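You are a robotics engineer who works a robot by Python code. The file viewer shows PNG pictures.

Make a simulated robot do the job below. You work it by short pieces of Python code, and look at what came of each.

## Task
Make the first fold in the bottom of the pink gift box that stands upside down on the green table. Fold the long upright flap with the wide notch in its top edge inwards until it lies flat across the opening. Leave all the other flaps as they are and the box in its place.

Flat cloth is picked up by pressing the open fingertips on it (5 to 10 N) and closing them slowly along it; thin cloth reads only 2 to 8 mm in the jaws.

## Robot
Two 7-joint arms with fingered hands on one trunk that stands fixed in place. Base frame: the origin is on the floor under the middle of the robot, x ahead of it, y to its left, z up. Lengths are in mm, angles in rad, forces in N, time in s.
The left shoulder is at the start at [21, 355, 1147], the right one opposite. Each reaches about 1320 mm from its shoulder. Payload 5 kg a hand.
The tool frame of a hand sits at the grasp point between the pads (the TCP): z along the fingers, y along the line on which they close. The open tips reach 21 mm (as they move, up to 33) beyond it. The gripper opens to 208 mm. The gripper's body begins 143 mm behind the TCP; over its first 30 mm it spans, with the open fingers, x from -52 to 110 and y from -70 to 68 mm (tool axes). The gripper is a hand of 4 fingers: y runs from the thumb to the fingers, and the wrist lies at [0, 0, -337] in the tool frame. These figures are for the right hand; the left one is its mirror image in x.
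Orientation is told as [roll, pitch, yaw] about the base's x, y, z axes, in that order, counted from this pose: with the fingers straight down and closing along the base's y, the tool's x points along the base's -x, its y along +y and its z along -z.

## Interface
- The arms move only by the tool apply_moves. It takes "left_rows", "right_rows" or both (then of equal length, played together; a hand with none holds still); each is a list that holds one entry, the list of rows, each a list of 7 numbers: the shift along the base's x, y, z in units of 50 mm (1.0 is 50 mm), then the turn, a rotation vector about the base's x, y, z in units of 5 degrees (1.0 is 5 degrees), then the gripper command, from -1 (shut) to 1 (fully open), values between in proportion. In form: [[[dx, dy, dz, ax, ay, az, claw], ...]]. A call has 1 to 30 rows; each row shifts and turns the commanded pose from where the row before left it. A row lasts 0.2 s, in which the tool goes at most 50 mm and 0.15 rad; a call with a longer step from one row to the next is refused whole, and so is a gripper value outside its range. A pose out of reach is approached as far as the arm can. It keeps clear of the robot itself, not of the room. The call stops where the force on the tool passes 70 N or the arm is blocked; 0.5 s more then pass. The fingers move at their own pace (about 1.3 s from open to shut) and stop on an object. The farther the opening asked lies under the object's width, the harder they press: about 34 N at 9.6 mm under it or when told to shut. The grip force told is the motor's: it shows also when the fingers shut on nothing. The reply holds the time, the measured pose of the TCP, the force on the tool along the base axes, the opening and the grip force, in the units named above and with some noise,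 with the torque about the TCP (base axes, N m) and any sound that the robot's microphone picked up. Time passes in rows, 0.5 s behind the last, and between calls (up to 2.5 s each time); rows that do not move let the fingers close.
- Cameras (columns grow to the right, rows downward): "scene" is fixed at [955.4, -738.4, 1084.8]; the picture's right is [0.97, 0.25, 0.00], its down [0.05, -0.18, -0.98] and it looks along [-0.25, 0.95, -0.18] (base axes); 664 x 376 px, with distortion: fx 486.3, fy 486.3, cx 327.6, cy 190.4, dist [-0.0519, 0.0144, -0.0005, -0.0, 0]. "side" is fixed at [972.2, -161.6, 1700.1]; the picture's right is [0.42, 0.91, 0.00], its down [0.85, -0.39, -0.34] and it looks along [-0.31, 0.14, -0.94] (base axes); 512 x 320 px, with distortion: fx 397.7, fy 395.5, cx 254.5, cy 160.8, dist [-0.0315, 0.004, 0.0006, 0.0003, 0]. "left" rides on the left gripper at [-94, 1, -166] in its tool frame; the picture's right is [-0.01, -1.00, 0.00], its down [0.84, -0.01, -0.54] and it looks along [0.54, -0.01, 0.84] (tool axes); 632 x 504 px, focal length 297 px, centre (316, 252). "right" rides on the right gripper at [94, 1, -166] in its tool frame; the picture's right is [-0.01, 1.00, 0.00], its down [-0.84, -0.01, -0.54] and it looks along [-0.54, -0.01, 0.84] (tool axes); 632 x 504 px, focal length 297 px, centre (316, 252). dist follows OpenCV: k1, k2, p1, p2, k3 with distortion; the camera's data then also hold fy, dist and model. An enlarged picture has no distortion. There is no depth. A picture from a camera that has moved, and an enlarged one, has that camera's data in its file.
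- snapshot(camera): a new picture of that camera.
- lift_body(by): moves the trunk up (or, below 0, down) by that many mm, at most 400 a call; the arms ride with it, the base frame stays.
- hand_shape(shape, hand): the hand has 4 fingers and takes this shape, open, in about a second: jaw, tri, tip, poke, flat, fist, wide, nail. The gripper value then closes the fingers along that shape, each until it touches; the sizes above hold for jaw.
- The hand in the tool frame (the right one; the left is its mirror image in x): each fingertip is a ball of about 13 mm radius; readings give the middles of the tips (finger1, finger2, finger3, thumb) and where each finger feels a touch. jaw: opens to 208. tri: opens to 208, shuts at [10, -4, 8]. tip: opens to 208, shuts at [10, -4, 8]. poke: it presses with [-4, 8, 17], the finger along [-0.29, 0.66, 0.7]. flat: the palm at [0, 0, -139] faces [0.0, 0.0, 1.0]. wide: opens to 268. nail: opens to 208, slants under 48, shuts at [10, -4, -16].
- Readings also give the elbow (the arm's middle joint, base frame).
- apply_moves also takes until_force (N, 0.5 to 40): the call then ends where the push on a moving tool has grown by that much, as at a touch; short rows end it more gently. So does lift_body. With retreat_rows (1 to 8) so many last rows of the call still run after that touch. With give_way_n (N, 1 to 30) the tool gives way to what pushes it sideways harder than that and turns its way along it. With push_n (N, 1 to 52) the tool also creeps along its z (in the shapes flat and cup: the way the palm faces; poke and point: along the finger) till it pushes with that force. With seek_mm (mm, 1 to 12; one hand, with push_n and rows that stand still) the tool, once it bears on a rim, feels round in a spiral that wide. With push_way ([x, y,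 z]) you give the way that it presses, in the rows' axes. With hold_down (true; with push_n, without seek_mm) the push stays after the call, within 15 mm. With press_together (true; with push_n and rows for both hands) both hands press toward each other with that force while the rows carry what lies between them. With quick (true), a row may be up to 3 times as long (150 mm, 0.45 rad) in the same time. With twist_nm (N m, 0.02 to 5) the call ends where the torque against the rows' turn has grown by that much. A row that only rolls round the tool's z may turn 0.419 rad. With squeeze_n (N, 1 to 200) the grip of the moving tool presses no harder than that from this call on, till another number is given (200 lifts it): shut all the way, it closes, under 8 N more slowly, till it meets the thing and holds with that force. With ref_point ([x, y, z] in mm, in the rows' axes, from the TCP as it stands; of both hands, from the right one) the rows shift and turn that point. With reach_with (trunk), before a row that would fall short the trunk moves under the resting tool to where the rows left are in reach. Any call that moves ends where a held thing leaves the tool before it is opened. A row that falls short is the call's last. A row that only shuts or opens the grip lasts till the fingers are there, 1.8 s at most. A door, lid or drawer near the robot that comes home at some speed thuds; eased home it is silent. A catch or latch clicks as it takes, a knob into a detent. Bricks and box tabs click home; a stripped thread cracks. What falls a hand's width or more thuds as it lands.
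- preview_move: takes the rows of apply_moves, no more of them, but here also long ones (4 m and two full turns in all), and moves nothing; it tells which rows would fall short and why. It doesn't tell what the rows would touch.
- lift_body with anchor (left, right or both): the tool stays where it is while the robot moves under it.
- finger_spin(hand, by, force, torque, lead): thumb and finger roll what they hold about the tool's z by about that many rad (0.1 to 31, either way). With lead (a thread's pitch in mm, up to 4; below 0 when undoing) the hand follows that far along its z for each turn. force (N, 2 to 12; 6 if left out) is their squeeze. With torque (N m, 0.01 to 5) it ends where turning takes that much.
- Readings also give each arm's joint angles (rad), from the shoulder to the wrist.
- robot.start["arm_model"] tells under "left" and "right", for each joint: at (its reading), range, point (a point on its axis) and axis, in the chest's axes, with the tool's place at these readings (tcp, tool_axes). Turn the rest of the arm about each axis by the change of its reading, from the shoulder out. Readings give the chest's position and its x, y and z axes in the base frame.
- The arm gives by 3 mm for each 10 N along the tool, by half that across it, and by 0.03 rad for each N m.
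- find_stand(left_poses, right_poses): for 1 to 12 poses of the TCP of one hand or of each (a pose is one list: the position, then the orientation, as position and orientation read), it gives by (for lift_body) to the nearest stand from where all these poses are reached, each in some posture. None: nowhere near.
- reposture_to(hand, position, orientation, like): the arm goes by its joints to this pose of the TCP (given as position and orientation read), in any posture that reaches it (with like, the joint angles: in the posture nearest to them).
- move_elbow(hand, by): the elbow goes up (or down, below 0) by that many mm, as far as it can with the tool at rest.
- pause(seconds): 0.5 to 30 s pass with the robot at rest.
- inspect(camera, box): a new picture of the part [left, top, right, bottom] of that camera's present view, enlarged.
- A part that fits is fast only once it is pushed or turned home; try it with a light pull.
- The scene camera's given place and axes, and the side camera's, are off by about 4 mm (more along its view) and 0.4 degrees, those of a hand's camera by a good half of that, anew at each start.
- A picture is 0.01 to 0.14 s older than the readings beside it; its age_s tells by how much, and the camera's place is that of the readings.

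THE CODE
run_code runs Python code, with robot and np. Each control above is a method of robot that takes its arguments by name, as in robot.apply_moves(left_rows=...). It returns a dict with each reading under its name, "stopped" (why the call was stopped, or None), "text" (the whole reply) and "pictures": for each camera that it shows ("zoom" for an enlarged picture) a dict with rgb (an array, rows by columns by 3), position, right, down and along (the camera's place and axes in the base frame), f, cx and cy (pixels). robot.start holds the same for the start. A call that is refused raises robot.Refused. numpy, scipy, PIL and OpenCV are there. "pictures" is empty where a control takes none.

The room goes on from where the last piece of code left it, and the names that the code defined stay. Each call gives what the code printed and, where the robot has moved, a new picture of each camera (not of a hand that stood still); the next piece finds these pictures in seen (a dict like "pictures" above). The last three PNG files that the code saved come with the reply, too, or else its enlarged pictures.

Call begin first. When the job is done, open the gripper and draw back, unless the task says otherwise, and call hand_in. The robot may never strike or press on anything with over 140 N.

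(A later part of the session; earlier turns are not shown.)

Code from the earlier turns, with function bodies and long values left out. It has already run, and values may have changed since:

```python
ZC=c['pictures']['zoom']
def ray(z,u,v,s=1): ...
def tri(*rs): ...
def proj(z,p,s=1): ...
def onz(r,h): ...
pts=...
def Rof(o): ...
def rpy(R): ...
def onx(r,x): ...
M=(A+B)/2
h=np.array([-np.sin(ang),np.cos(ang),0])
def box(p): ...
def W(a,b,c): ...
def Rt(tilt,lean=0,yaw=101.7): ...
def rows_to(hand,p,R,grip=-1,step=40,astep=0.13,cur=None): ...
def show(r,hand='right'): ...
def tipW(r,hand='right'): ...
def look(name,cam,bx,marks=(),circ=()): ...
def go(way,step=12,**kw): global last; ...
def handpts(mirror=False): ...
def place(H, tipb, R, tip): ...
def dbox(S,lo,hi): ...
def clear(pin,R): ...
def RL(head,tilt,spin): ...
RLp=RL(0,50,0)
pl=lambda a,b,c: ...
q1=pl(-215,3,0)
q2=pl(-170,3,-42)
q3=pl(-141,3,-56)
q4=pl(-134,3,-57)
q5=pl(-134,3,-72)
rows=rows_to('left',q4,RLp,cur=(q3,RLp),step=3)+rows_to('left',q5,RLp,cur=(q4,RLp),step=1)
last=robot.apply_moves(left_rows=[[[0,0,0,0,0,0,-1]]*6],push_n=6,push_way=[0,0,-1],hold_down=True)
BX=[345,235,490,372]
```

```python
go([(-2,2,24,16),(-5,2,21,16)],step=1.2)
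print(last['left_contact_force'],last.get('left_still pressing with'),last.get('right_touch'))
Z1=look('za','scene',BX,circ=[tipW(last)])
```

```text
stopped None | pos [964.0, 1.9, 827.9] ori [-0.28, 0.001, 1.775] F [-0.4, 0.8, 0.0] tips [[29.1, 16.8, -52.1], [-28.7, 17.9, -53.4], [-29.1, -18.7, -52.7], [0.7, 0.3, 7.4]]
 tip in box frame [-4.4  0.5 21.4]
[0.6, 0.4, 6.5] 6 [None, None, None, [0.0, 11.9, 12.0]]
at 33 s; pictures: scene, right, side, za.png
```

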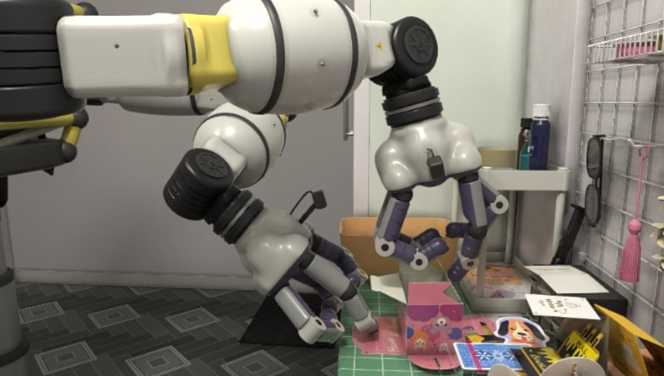

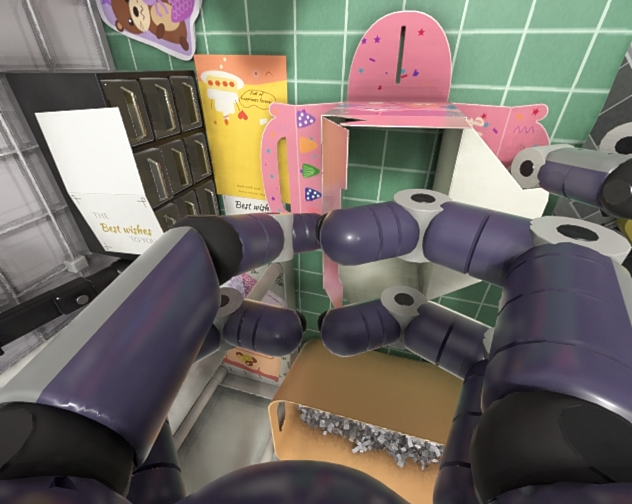

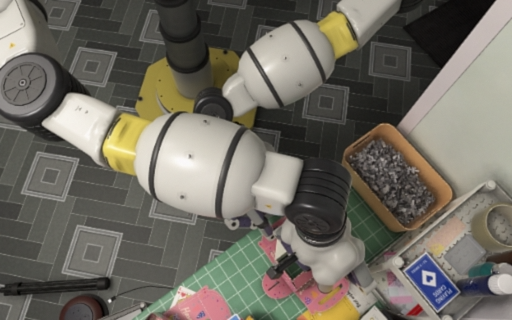

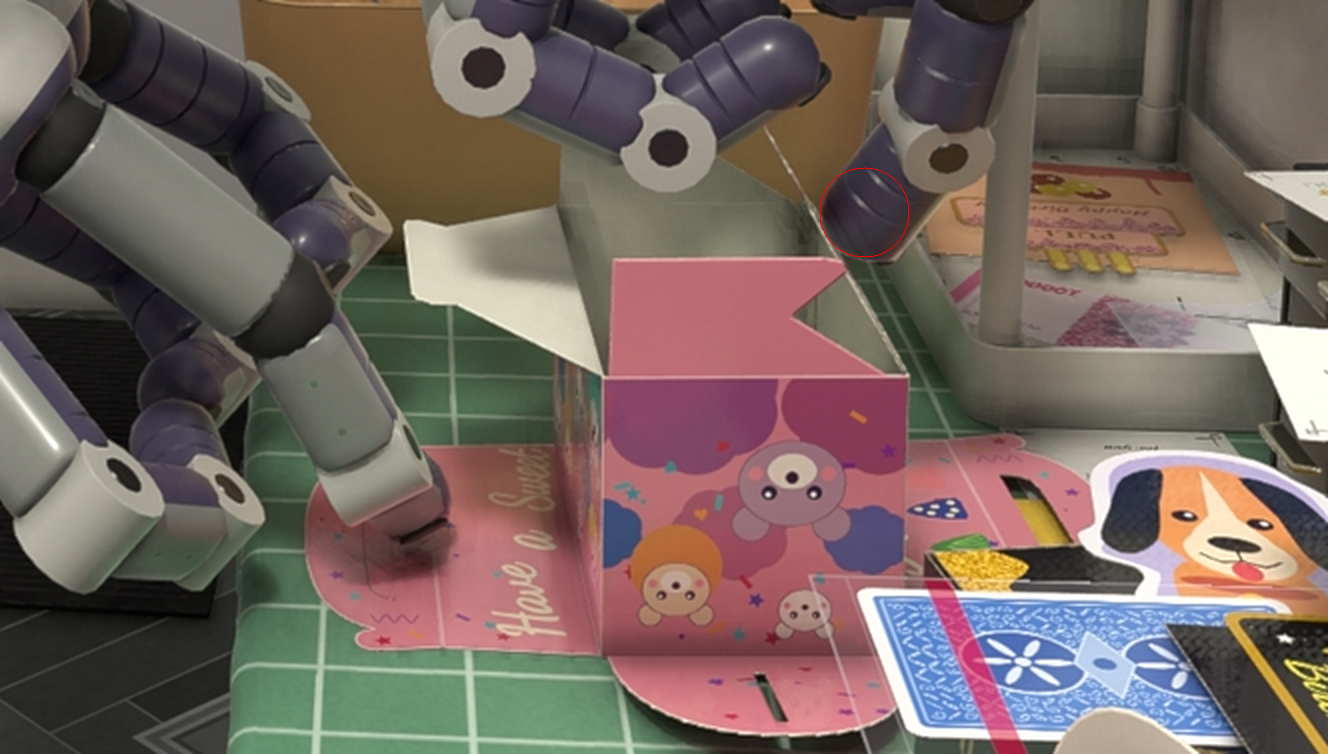

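```python
go([(3,3,30,16),(-4,3,44,16)],step=3)
Z1=look('za','scene',BX,circ=[tipW(last)])
Z2=look('zb','left',[150,0,480,200])
```

```text
stopped None | pos [964.7, 4.0, 851.4] ori [-0.28, 0.001, 1.775] F [-0.1, -0.2, -0.2] tips [[29.1, 16.8, -52.1], [-28.7, 17.9, -53.4], [-29.1, -18.7, -52.7], [0.7, 0.3, 7.4]]
 tip in box frame [-3.3  2.4 44.9]
at 36 s; pictures: scene, right, side, za.png, zb.png
```

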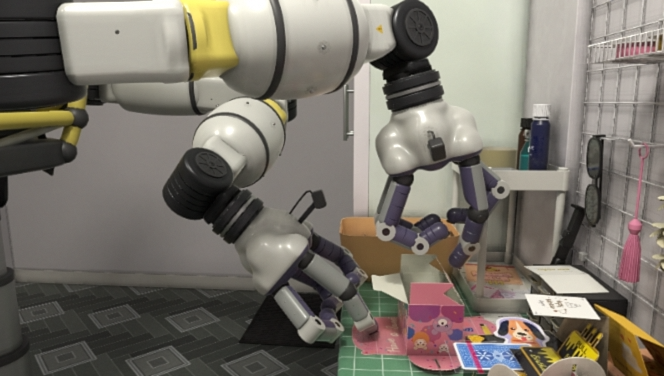

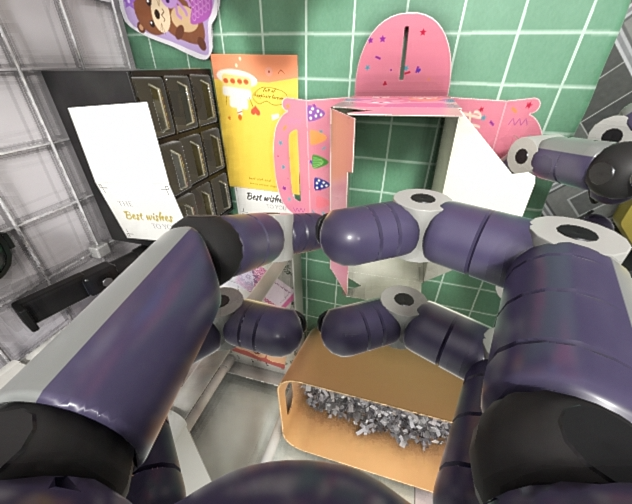

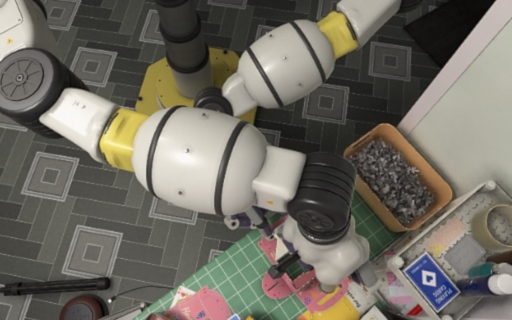

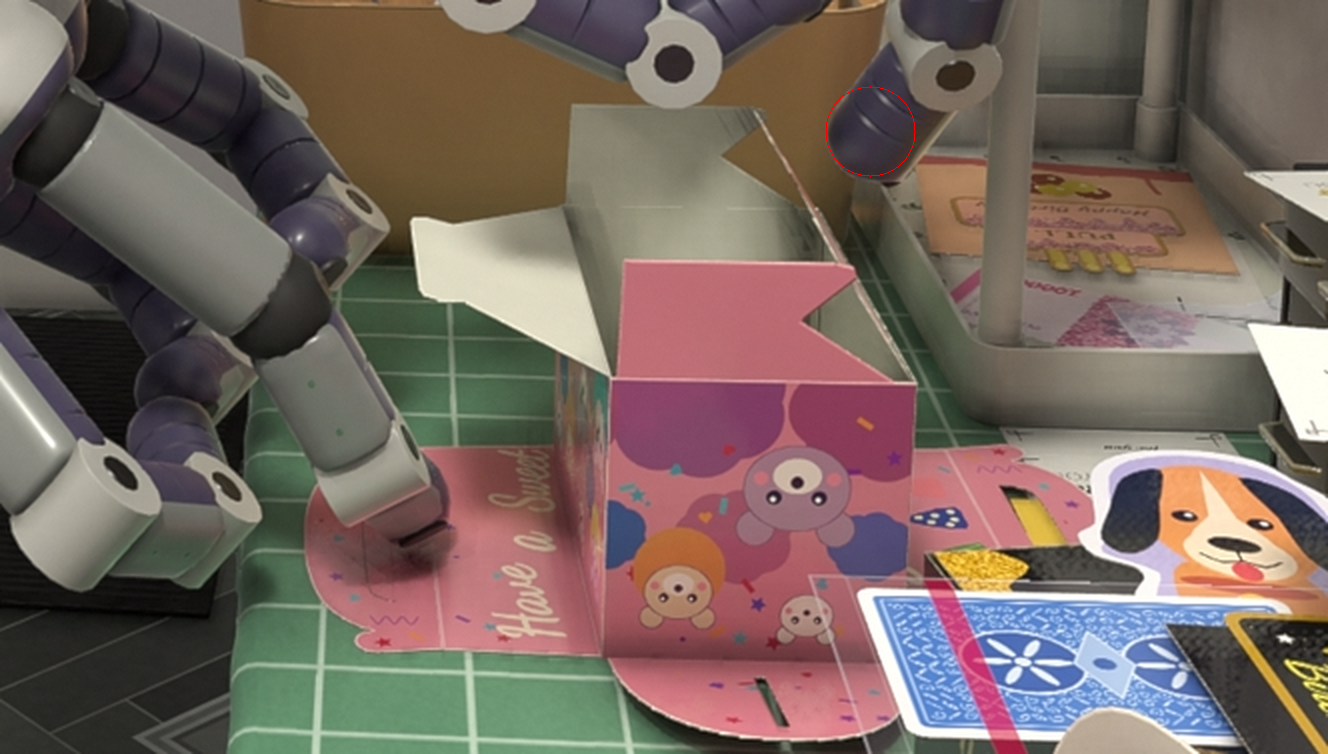

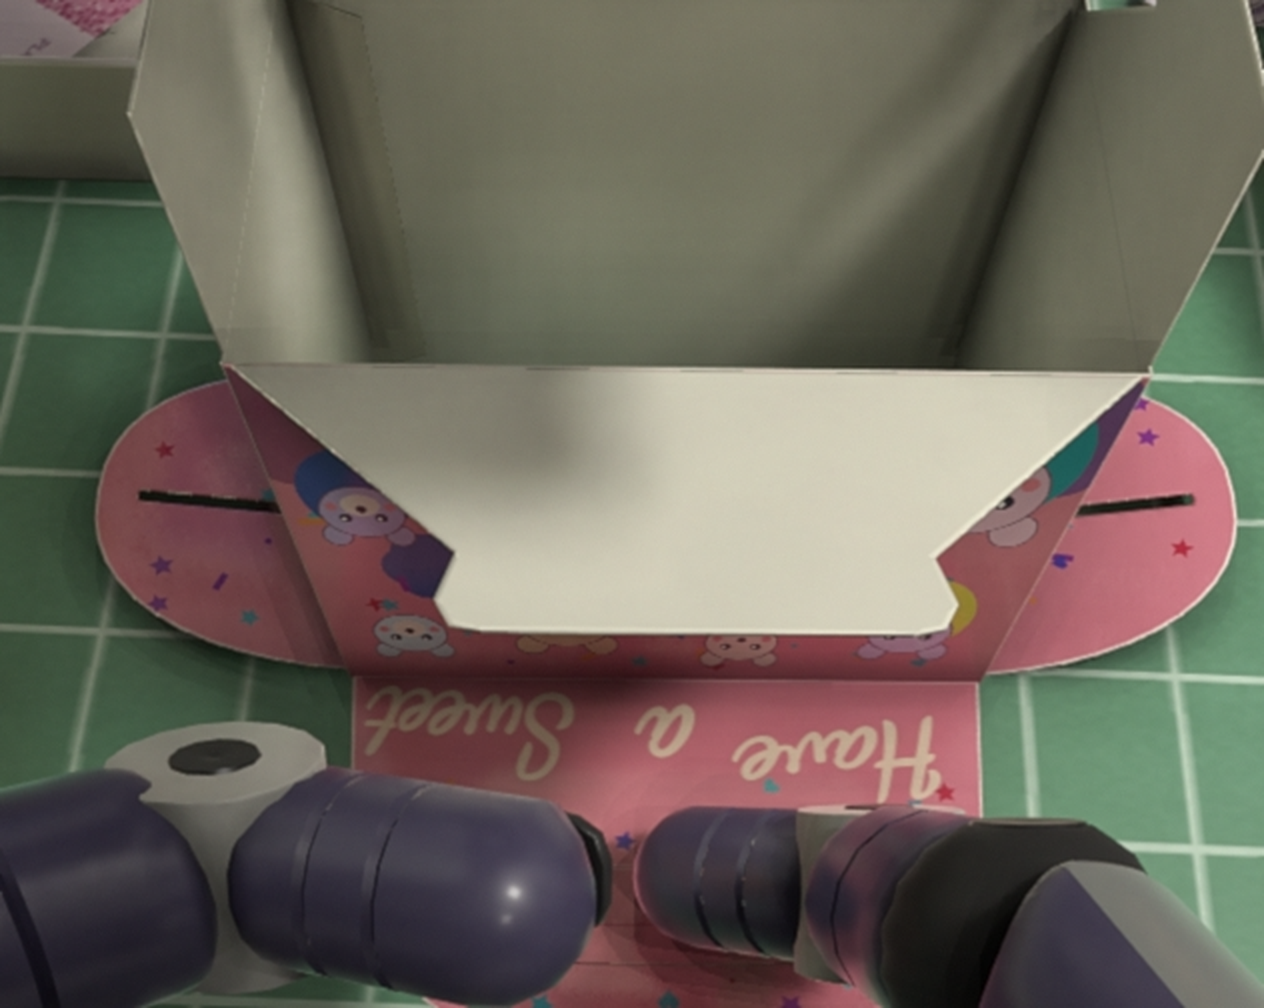

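```python
def onh(r,hh):
    o,d=r; return box(o+d*(hh-(o-M)@h)/(d@h))
print('hinge+',onh(ray(Z1,819,208,2),64),'ear+',onh(ray(Z1,761,111,2),62),'hinge-',onh(ray(Z1,914,382,2),-64))
go([(-12,3,42,14)],step=3)
go([(-14,3,20,13)],step=1.5)
print(last['left_contact_force'],last.get('left_still pressing with'),last.get('right_touch'))
Z1=look('za','scene',BX,circ=[tipW(last)])
```

```text
hinge+ [-4.1 64.  -0.9] ear+ [-23.5  62.   30.8] hinge- [ -3.4 -64.   -1.8]
stopped None | pos [958.0, 4.2, 847.6] ori [-0.244, 0.0, 1.774] F [0.2, -0.2, 0.3] tips [[29.1, 16.8, -52.1], [-28.7, 17.9, -53.4], [-29.1, -18.7, -52.7], [0.7, 0.3, 7.4]]
 tip in box frame [-10.1   3.9  41. ]
stopped None | pos [956.1, 2.1, 826.3] ori [-0.225, 0.004, 1.775] F [0.4, 0.2, 0.8] tips [[29.1, 16.8, -52.1], [-28.7, 17.9, -53.4], [-29.1, -18.7, -52.7], [0.7, 0.3, 7.4]]
 tip in box frame [-12.5   2.2  19.7]
[-1.0, 0.9, 5.7] 6 [None, None, None, [1.1, 1.0, 25.9]]
at 41 s; pictures: scene, right, side, za.png
```

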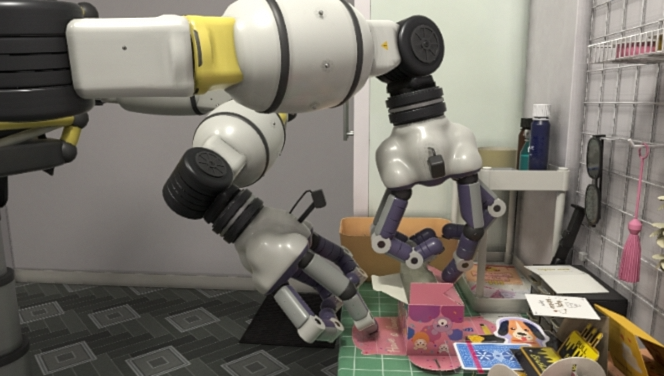

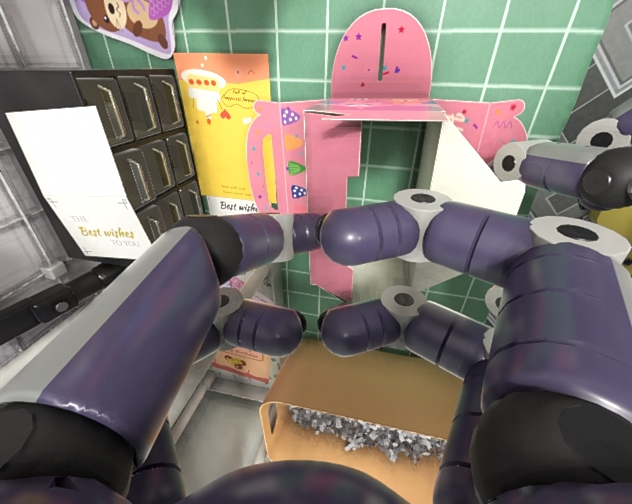

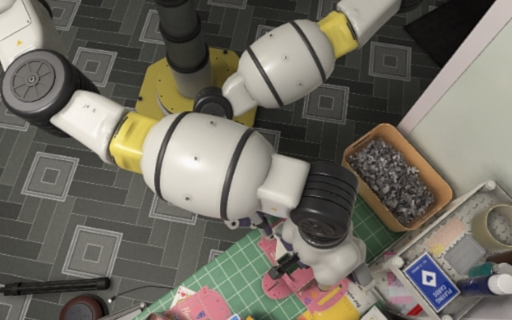

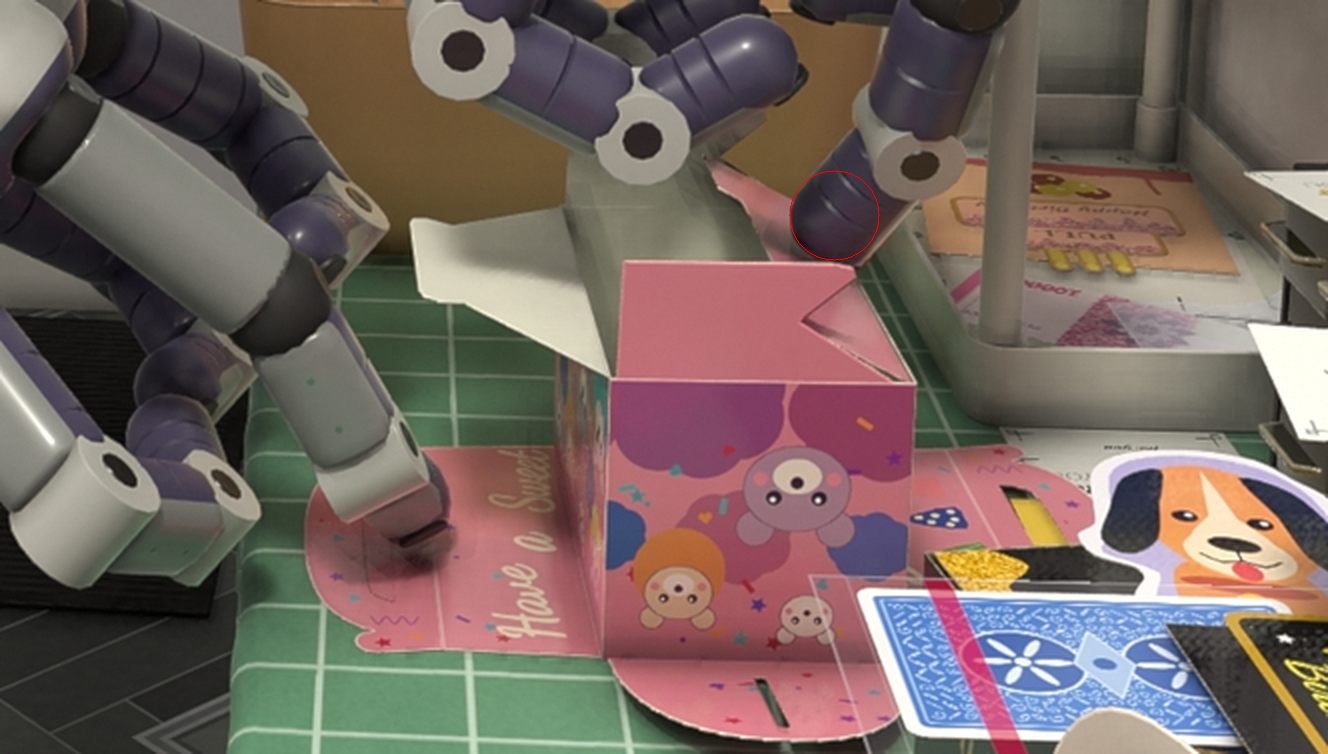

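```python
go([(-13,3,32,13),(-26,3,35,11)],step=3)
Z1=look('zb','scene',BX,circ=[tipW(last)])
go([(-27,3,20,11)],step=1.2)
print(last['left_contact_force'],last.get('left_still pressing with'),last.get('right_touch'))
Z1=look('za','scene',BX,circ=[tipW(last)])
```

```text
stopped None | pos [945.2, -0.0, 839.8] ori [-0.197, 0.002, 1.776] F [-0.3, -1.0, -0.1] tips [[29.1, 16.8, -52.1], [-28.7, 17.9, -53.4], [-29.1, -18.7, -52.7], [1.5, -0.4, 8.0]]
 tip in box frame [-23.    1.6  32.7]
stopped None | pos [943.3, -0.5, 825.6] ori [-0.197, 0.002, 1.774] F [-0.3, -0.1, -0.2] tips [[29.1, 16.8, -52.1], [-28.7, 17.9, -53.4], [-29.1, -18.7, -52.7], [1.5, -0.4, 8.0]]
 tip in box frame [-25.    1.5  18.5]
[-1.2, 0.7, 5.9] 6 None
at 46 s; pictures: scene, right, side, zb.png, za.png
```

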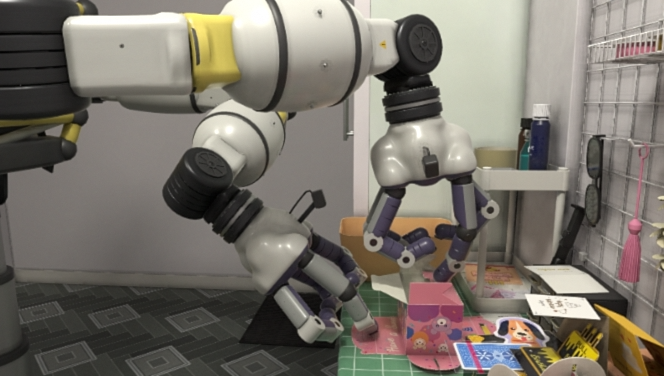

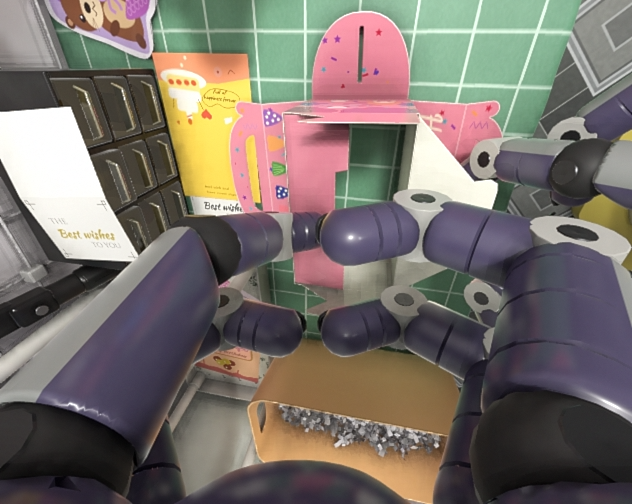

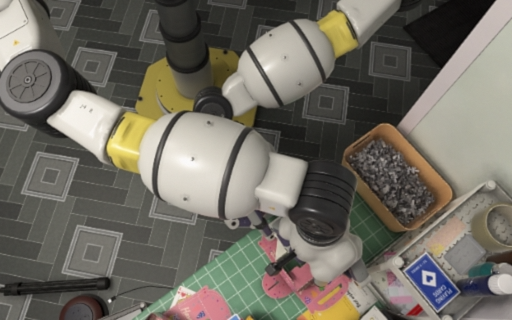

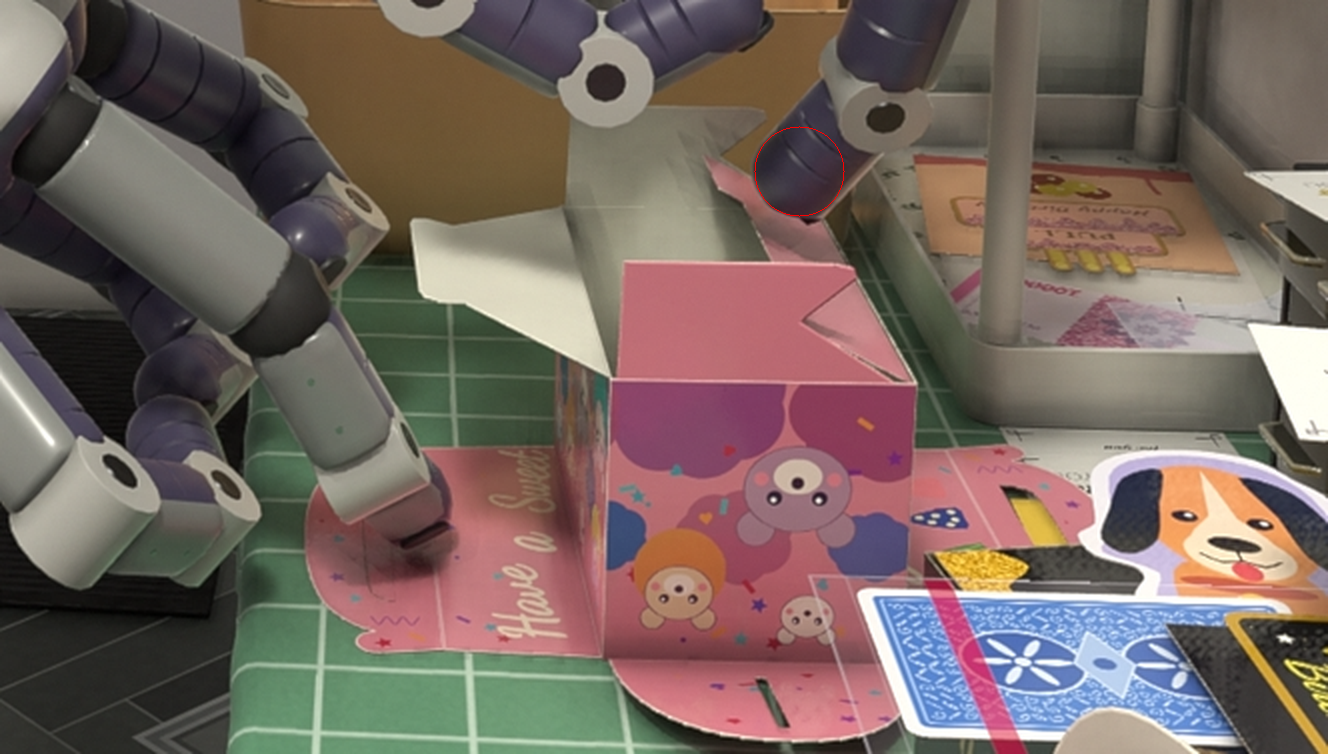

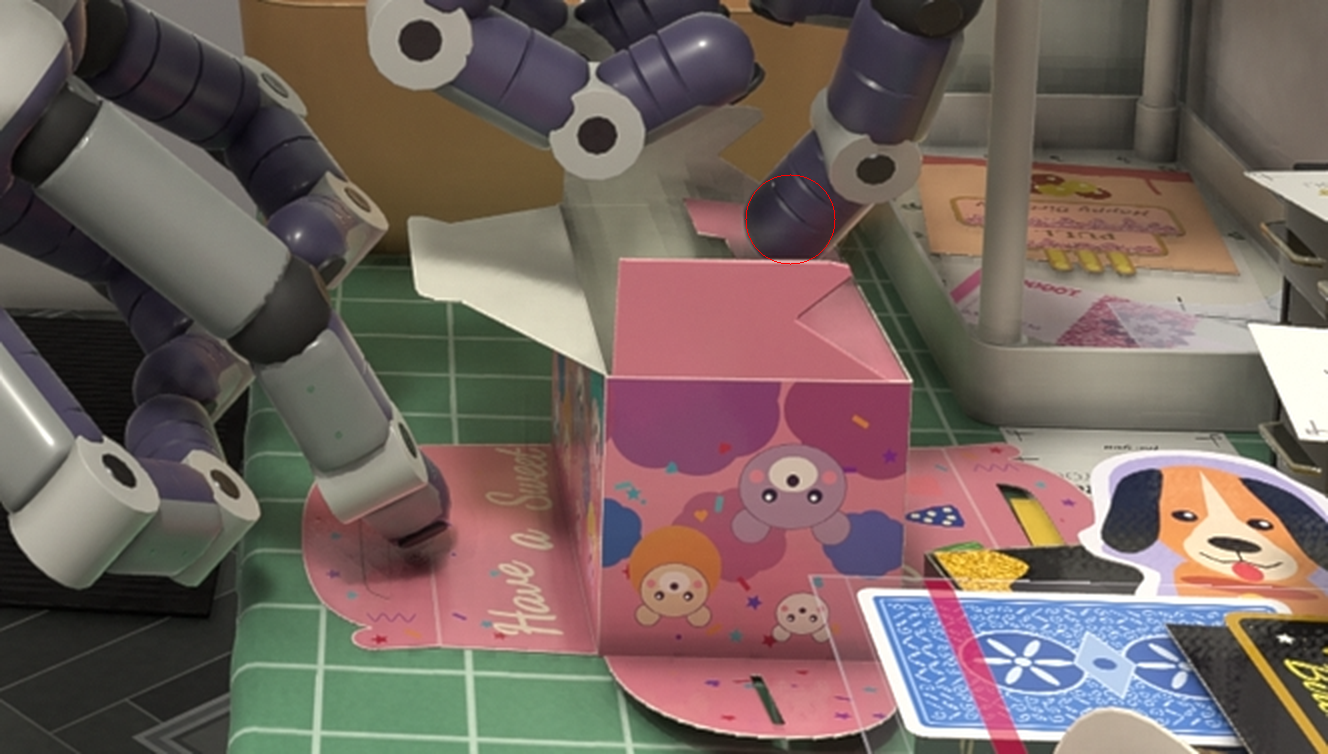

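```python
go([(-27,3,28,11)],step=2)
go([(-27,3,60,12)],step=6)
Z1=look('za','scene',[395,250,470,310])
Z2=look('zb','right',[270,80,430,200])
```

```text
stopped None | pos [943.3, 0.1, 832.9] ori [-0.197, 0.0, 1.774] F [0.0, 0.1, -0.6] tips [[29.1, 16.8, -52.1], [-28.7, 17.9, -53.4], [-29.1, -18.7, -52.7], [1.5, -0.4, 8.0]]
 tip in box frame [-24.9   2.1  25.8]
stopped None | pos [942.6, 1.2, 865.8] ori [-0.208, -0.001, 1.776] F [-0.5, 0.0, -0.6] tips [[29.1, 16.8, -52.1], [-28.7, 17.9, -53.4], [-29.1, -18.7, -52.7], [1.5, -0.4, 8.0]]
 tip in box frame [-25.2   3.3  58.7]
at 49 s; pictures: scene, right, left, side, za.png, zb.png
```

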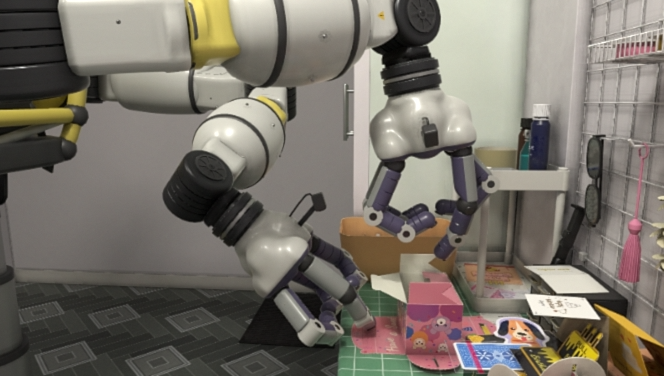

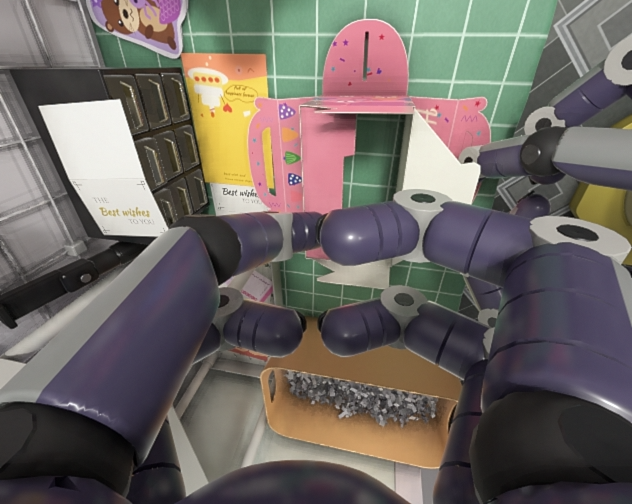

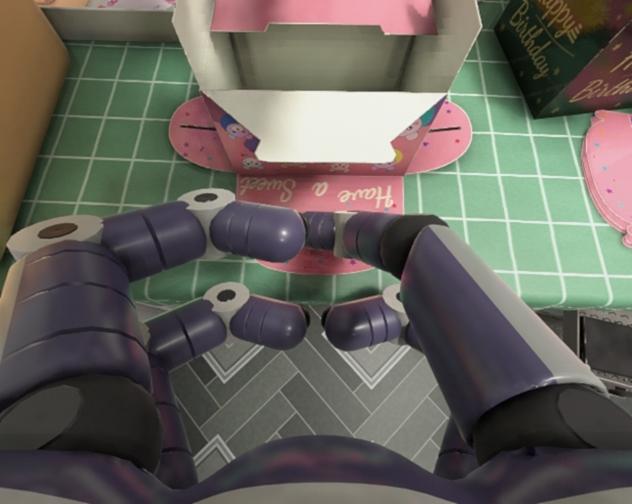

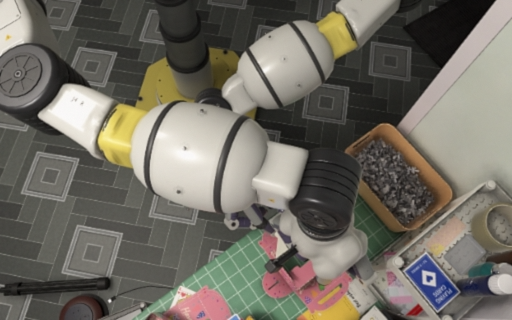

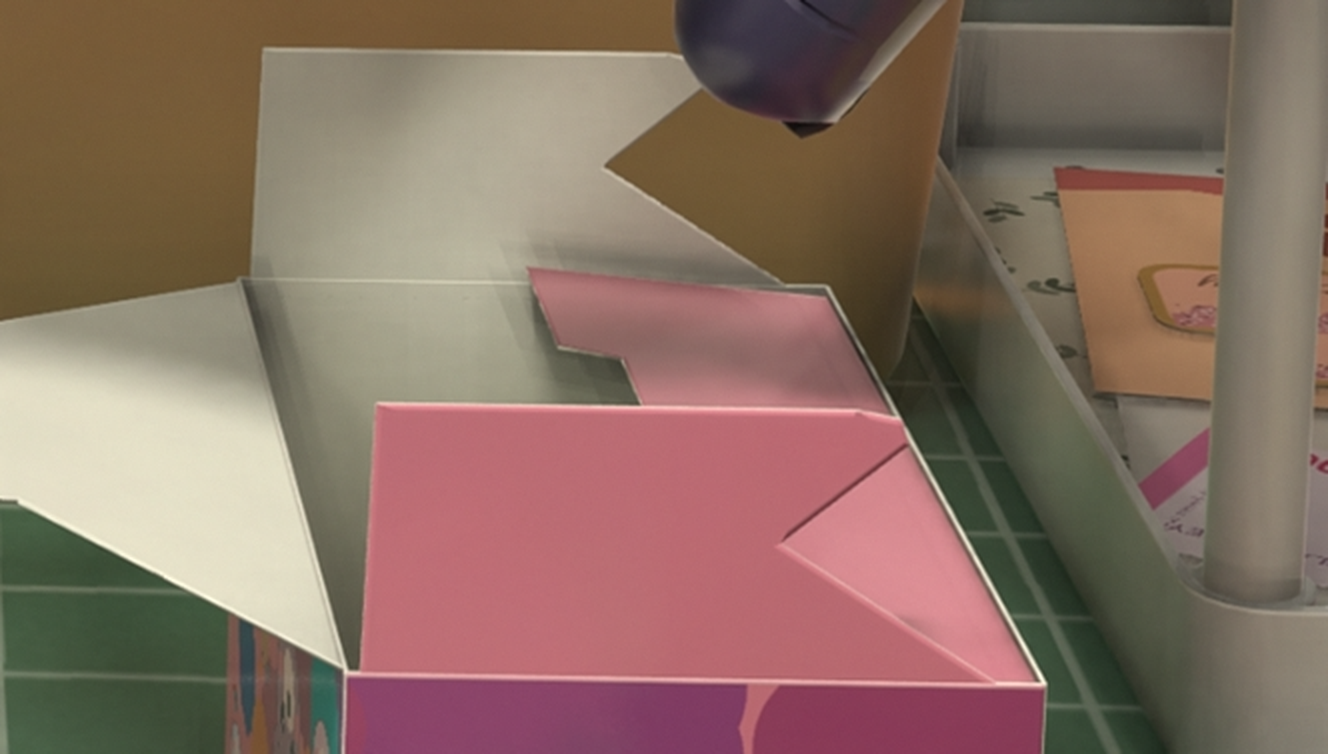

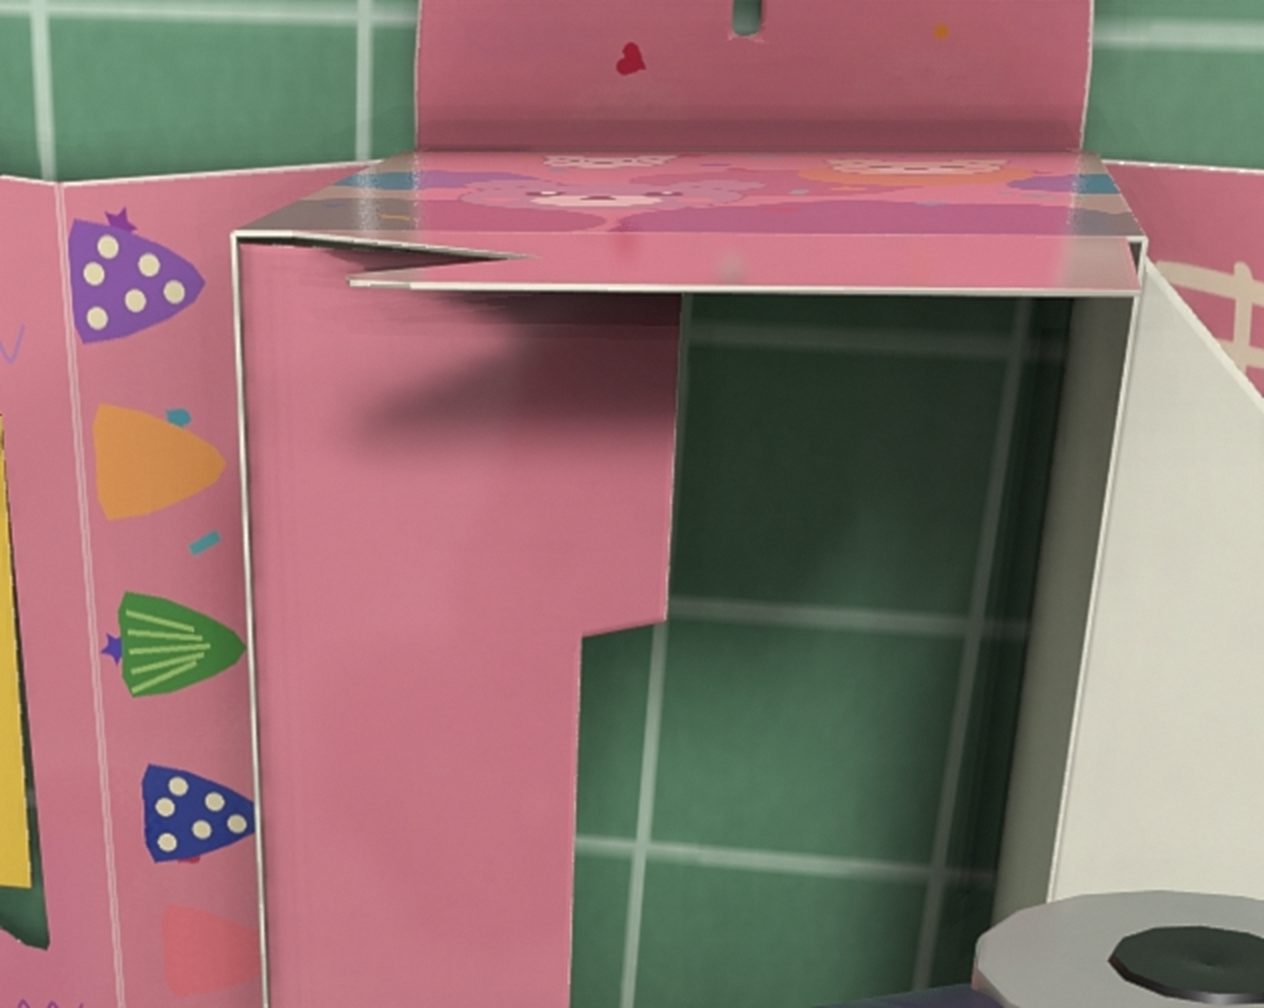

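```python
show(last,'left')
go([(-27,3,26,11)],step=5)
go([(-27,3,18.3,11)],step=1.0)
Z1=look('zb','scene',[395,250,470,310])
go([(-27,3,28,11)],step=2)
go([(-27,3,60,12)],step=5)
show(last,'left')
Z1=look('za','scene',[395,250,470,310])
```

```text
stopped None | pos [831.5, -24.0, 739.1] ori [0.0, -0.877, 0.205] F [-0.3, -1.0, 5.3] tips [[-29.1, 17.9, -52.7], [29.2, 16.8, -53.2], [29.0, -18.0, -53.2], [-0.9, 3.2, 5.4]]
 tip in box frame [-136.5    5.9  -63. ]
stopped None | pos [942.9, 0.6, 830.9] ori [-0.189, 0.001, 1.777] F [0.5, 0.8, 0.4] tips [[29.1, 16.8, -52.1], [-28.7, 17.9, -53.4], [-29.1, -18.7, -52.7], [1.5, -0.4, 8.0]]
 tip in box frame [-25.2   2.7  23.8]
stopped None | pos [942.8, -0.0, 821.8] ori [-0.189, 0.001, 1.777] F [-0.9, 1.1, -0.5] tips [[29.1, 16.8, -52.1], [-28.7, 17.9, -53.4], [-29.1, -18.7, -52.7], [1.5, -0.4, 8.0]]
 tip in box frame [-25.4   2.1  14.7]
stopped None | pos [943.9, -0.0, 832.6] ori [-0.191, 0.003, 1.775] F [0.0, -0.1, 0.5] tips [[29.1, 16.8, -52.1], [-28.7, 17.9, -53.4], [-29.1, -18.7, -52.7], [1.5, -0.4, 8.0]]
 tip in box frame [-24.3   1.9  25.5]
stopped None | pos [942.9, -0.8, 864.4] ori [-0.208, 0.0, 1.776] F [-0.3, -0.3, -0.3] tips [[29.1, 16.8, -52.1], [-28.7, 17.9, -53.4], [-29.1, -18.7, -52.7], [1.5, -0.4, 8.0]]
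 tip in box frame [-25.3   1.3  57.3]
stopped None | pos [831.7, -22.5, 741.7] ori [0.001, -0.875, 0.205] F [-0.9, 2.8, 7.0] tips [[-29.1, 17.9, -52.7], [29.2, 16.8, -53.2], [29.0, -18.0, -53.2], [-1.5, 0.5, 6.6]]
 tip in box frame [-134.7    4.6  -60.7]
at 56 s; pictures: scene, side, zb.png, za.png
```

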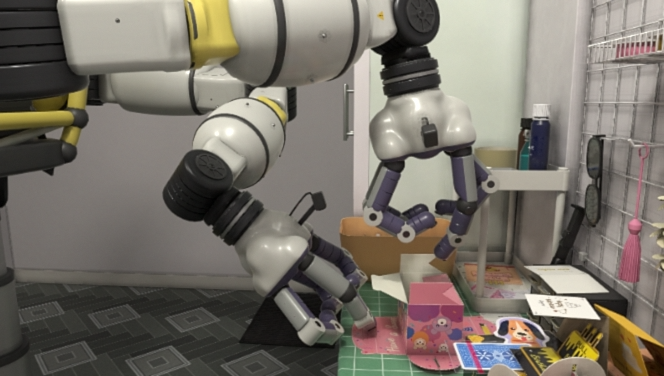

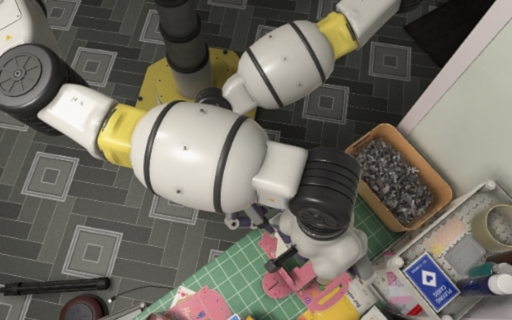

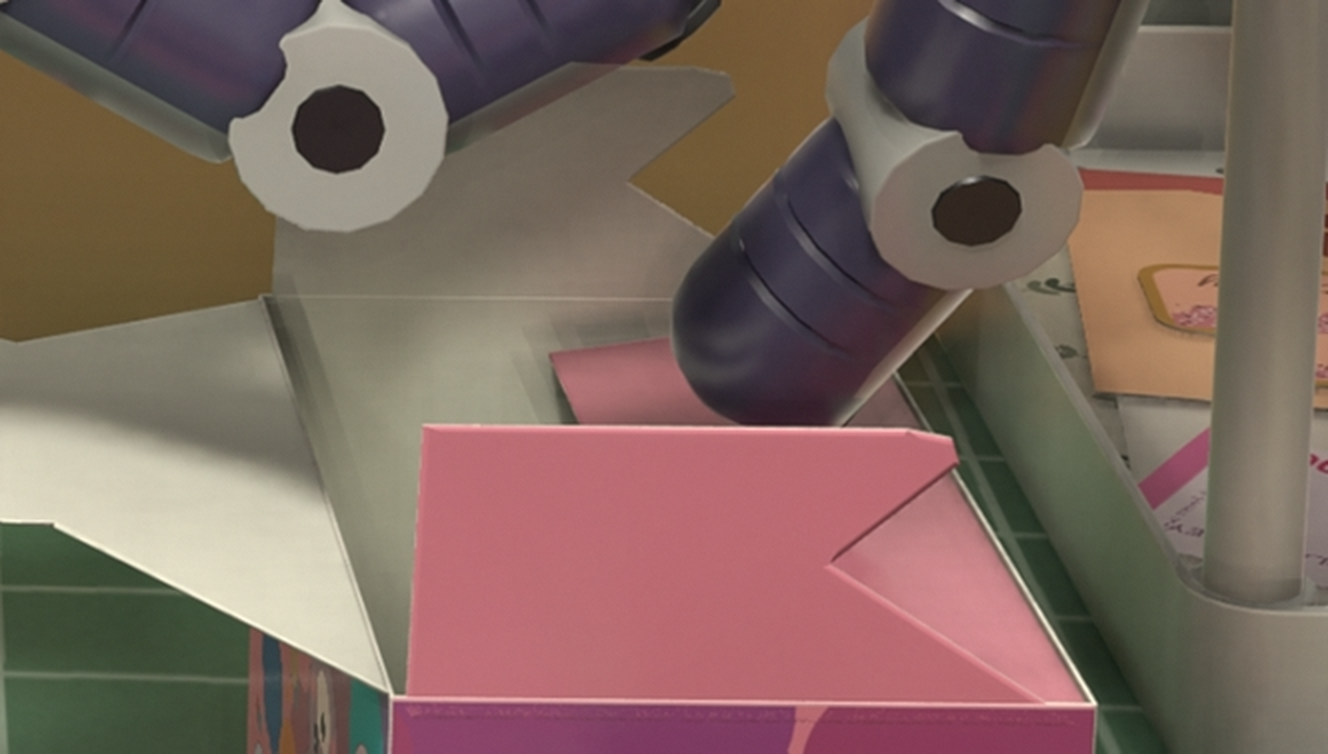

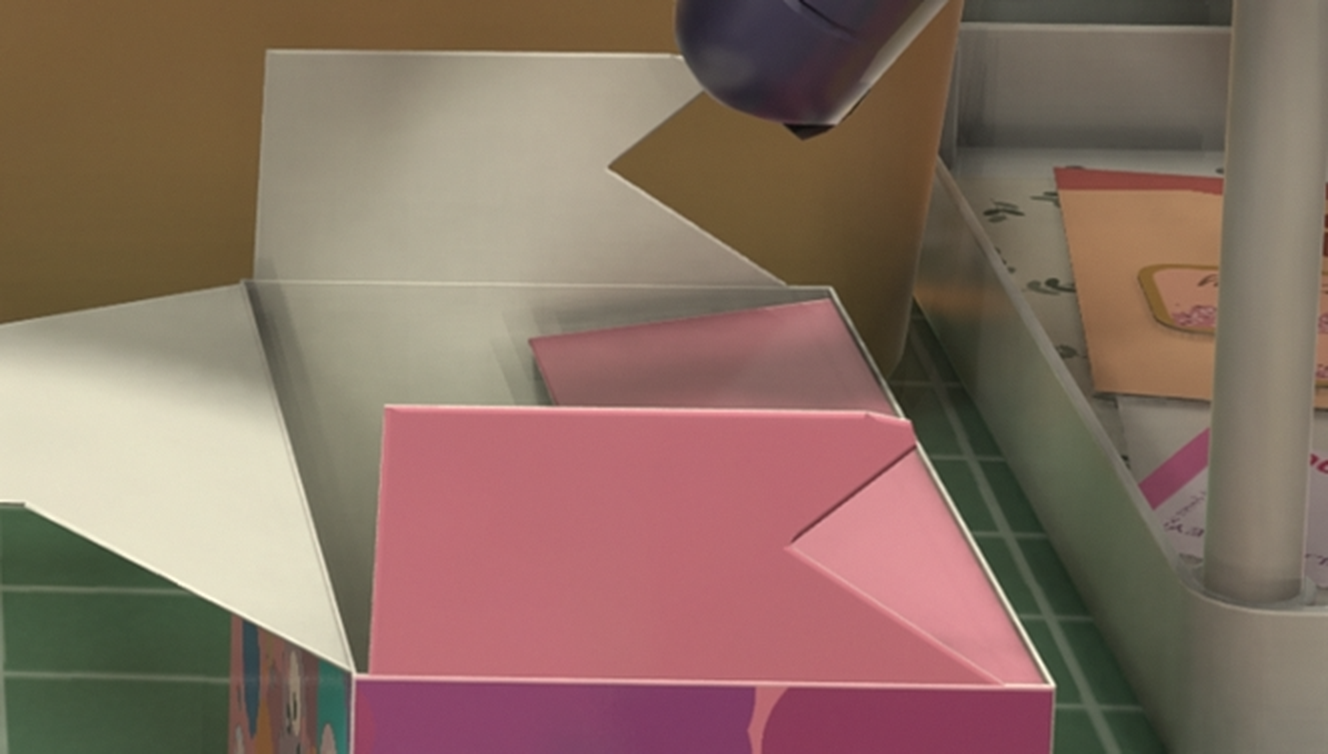

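```python
print(last['chest position'])
go([(-10,-5,125,16)],step=6)
print(last['chest position']);show(last,'left')
last=robot.hand_shape(shape="tip",hand="right");print(last['right_fingertips'],last['right_finger_gap'])
last=robot.apply_moves(right_rows=[[[0,0,0,0,0,0,0.0]]*6]);print(last['right_fingertips'],last['right_finger_gap'],last['chest position']);show(last,'left')
def tipsW(r,hand='right'):
    return [np.array(r[hand+'_position'])+Rof(r[hand+'_orientation'])@np.array(t) for t in r[hand+'_fingertips']]
Z1=look('za','scene',[340,110,540,330],circ=tipsW(last))
```

```text
[0.3, 0.8, 1145.9]
stopped None | pos [960.9, -5.6, 929.2] ori [-0.28, 0.001, 1.773] F [0.2, 1.4, -1.8] tips [[29.1, 16.8, -52.1], [-28.7, 17.9, -53.4], [-29.1, -18.7, -52.7], [1.5, -0.4, 8.0]]
 tip in box frame [ -8.1  -7.1 122.3]
[0.4, 1.0, 1148.0]
stopped None | pos [832.8, -22.5, 743.4] ori [-0.003, -0.877, 0.207] F [-0.3, 1.2, 4.9] tips [[-29.1, 17.9, -52.7], [29.2, 16.8, -53.2], [29.0, -18.0, -53.2], [-0.7, 0.6, 8.9]]
 tip in box frame [-132.3    4.5  -61.1]
[[29.7, 114.2, 8.9], [-28.3, 114.0, 8.9], [-29.3, -114.5, 8.6], [27.7, -112.2, 11.2]] 195.0
[[28.9, 63.5, 7.9], [-28.9, 64.7, 8.4], [-29.2, -64.9, 7.8], [28.9, -65.3, 8.6]] 104.1 [0.0, 0.0, 1150.5]
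stopped None | pos [830.8, -23.4, 744.8] ori [-0.004, -0.875, 0.209] F [-0.5, 2.1, 6.5] tips [[-29.1, 17.9, -52.7], [29.2, 16.8, -53.2], [29.0, -18.0, -53.2], [-0.3, -12.0, 9.8]]
 tip in box frame [-134.    -8.6  -60.5]
at 64 s; pictures: scene, right, left, side, za.png
```

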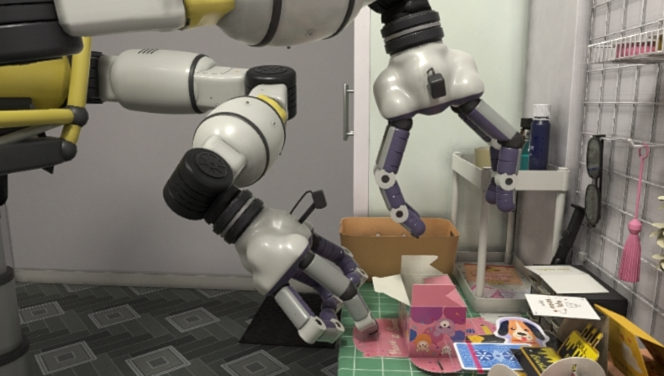

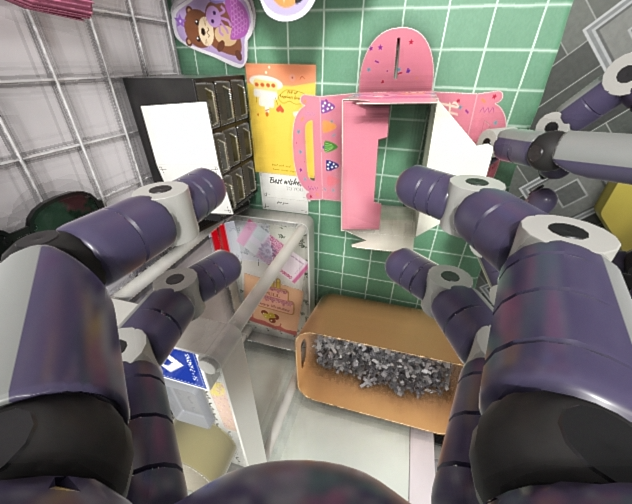

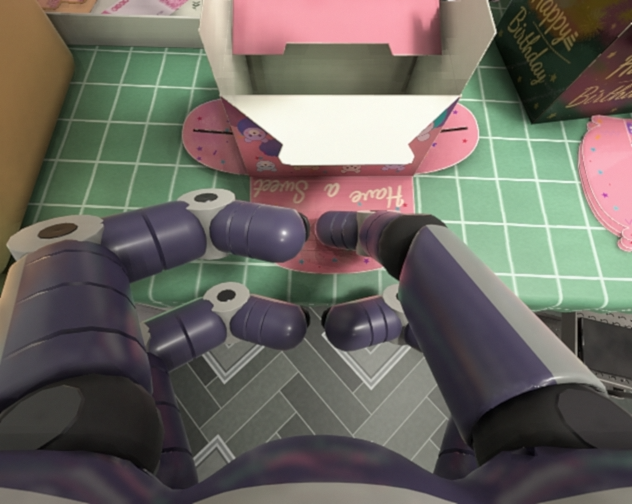

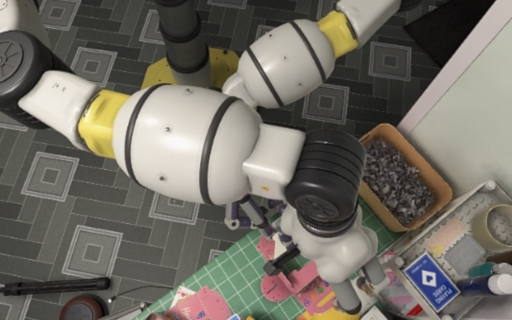

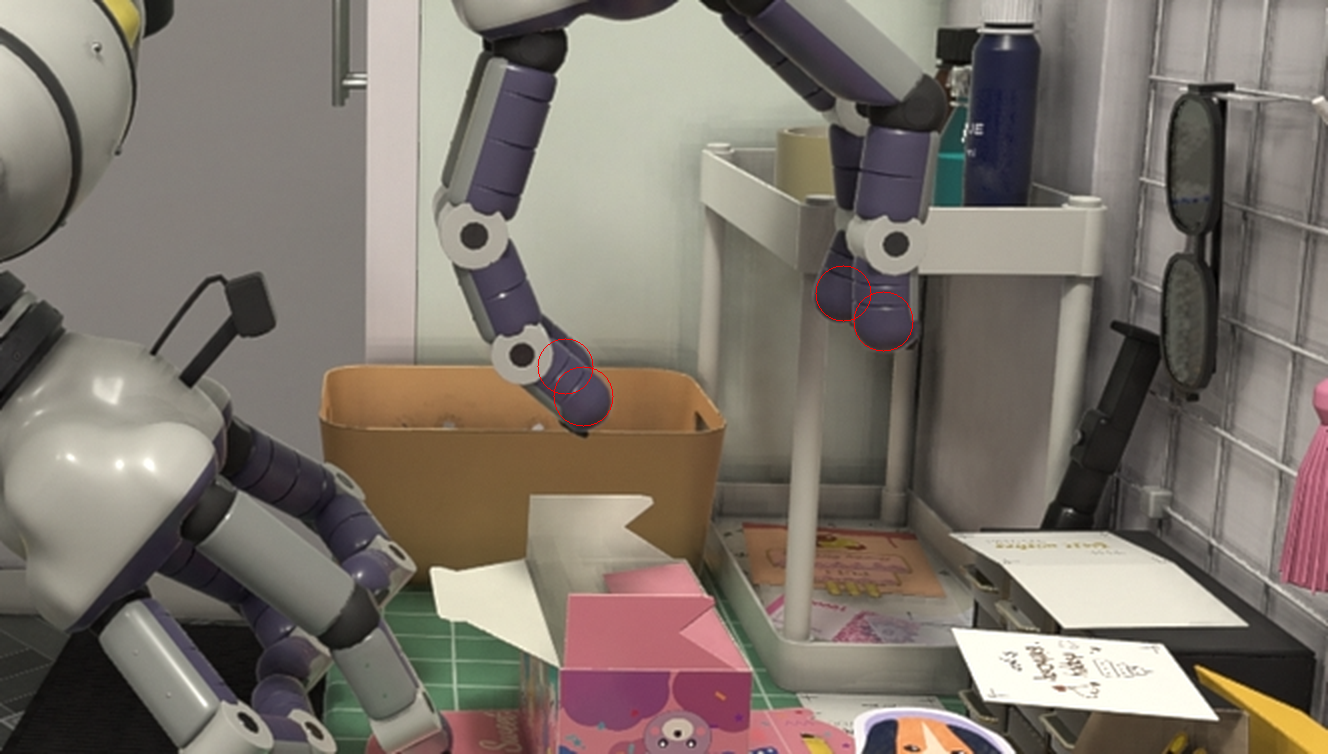

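```python
for i in range(3):
    last=robot.pause(seconds=1.0);print(last['left_position'],last['left_fingertips'][3],last['left_contact_force'],last.get('left_touch'),last['chest position'])
C0={k:onz(ray(ZC,*pts[k][0],2),798.0) for k in list(pts)[:4]}
for k in C0: print(k,box(C0[k]))
Z1=look('za','scene',[390,245,475,320],marks=list(C0.values()))
```

```text
[830.8, -23.5, 744.9] [0.3, -12.5, 10.2] [-1.0, 2.7, 6.1] [None, None, None, [12.7, -10.3, 20.8]] [0.1, 0.0, 1150.4]
[830.9, -23.6, 744.9] [0.3, -12.5, 10.2] [-0.8, 1.9, 5.4] [None, None, None, [13.4, -11.3, 21.4]] [0.1, 0.0, 1150.4]
[830.9, -23.6, 744.9] [0.3, -12.5, 10.2] [-0.6, 1.6, 4.8] [None, None, None, [12.7, -10.6, 21.0]] [0.1, 0.0, 1150.4]
rim near-left(-x,+y) [-80.   68.2  -1.3]
rim -x,-y [-80.7 -61.6  -1.3]
rim +x,-y [ -1.1 -61.4  -1.3]
rim +x,+y [-0.7 68.8 -1.3]
at 67 s; pictures: scene, side, za.png
```

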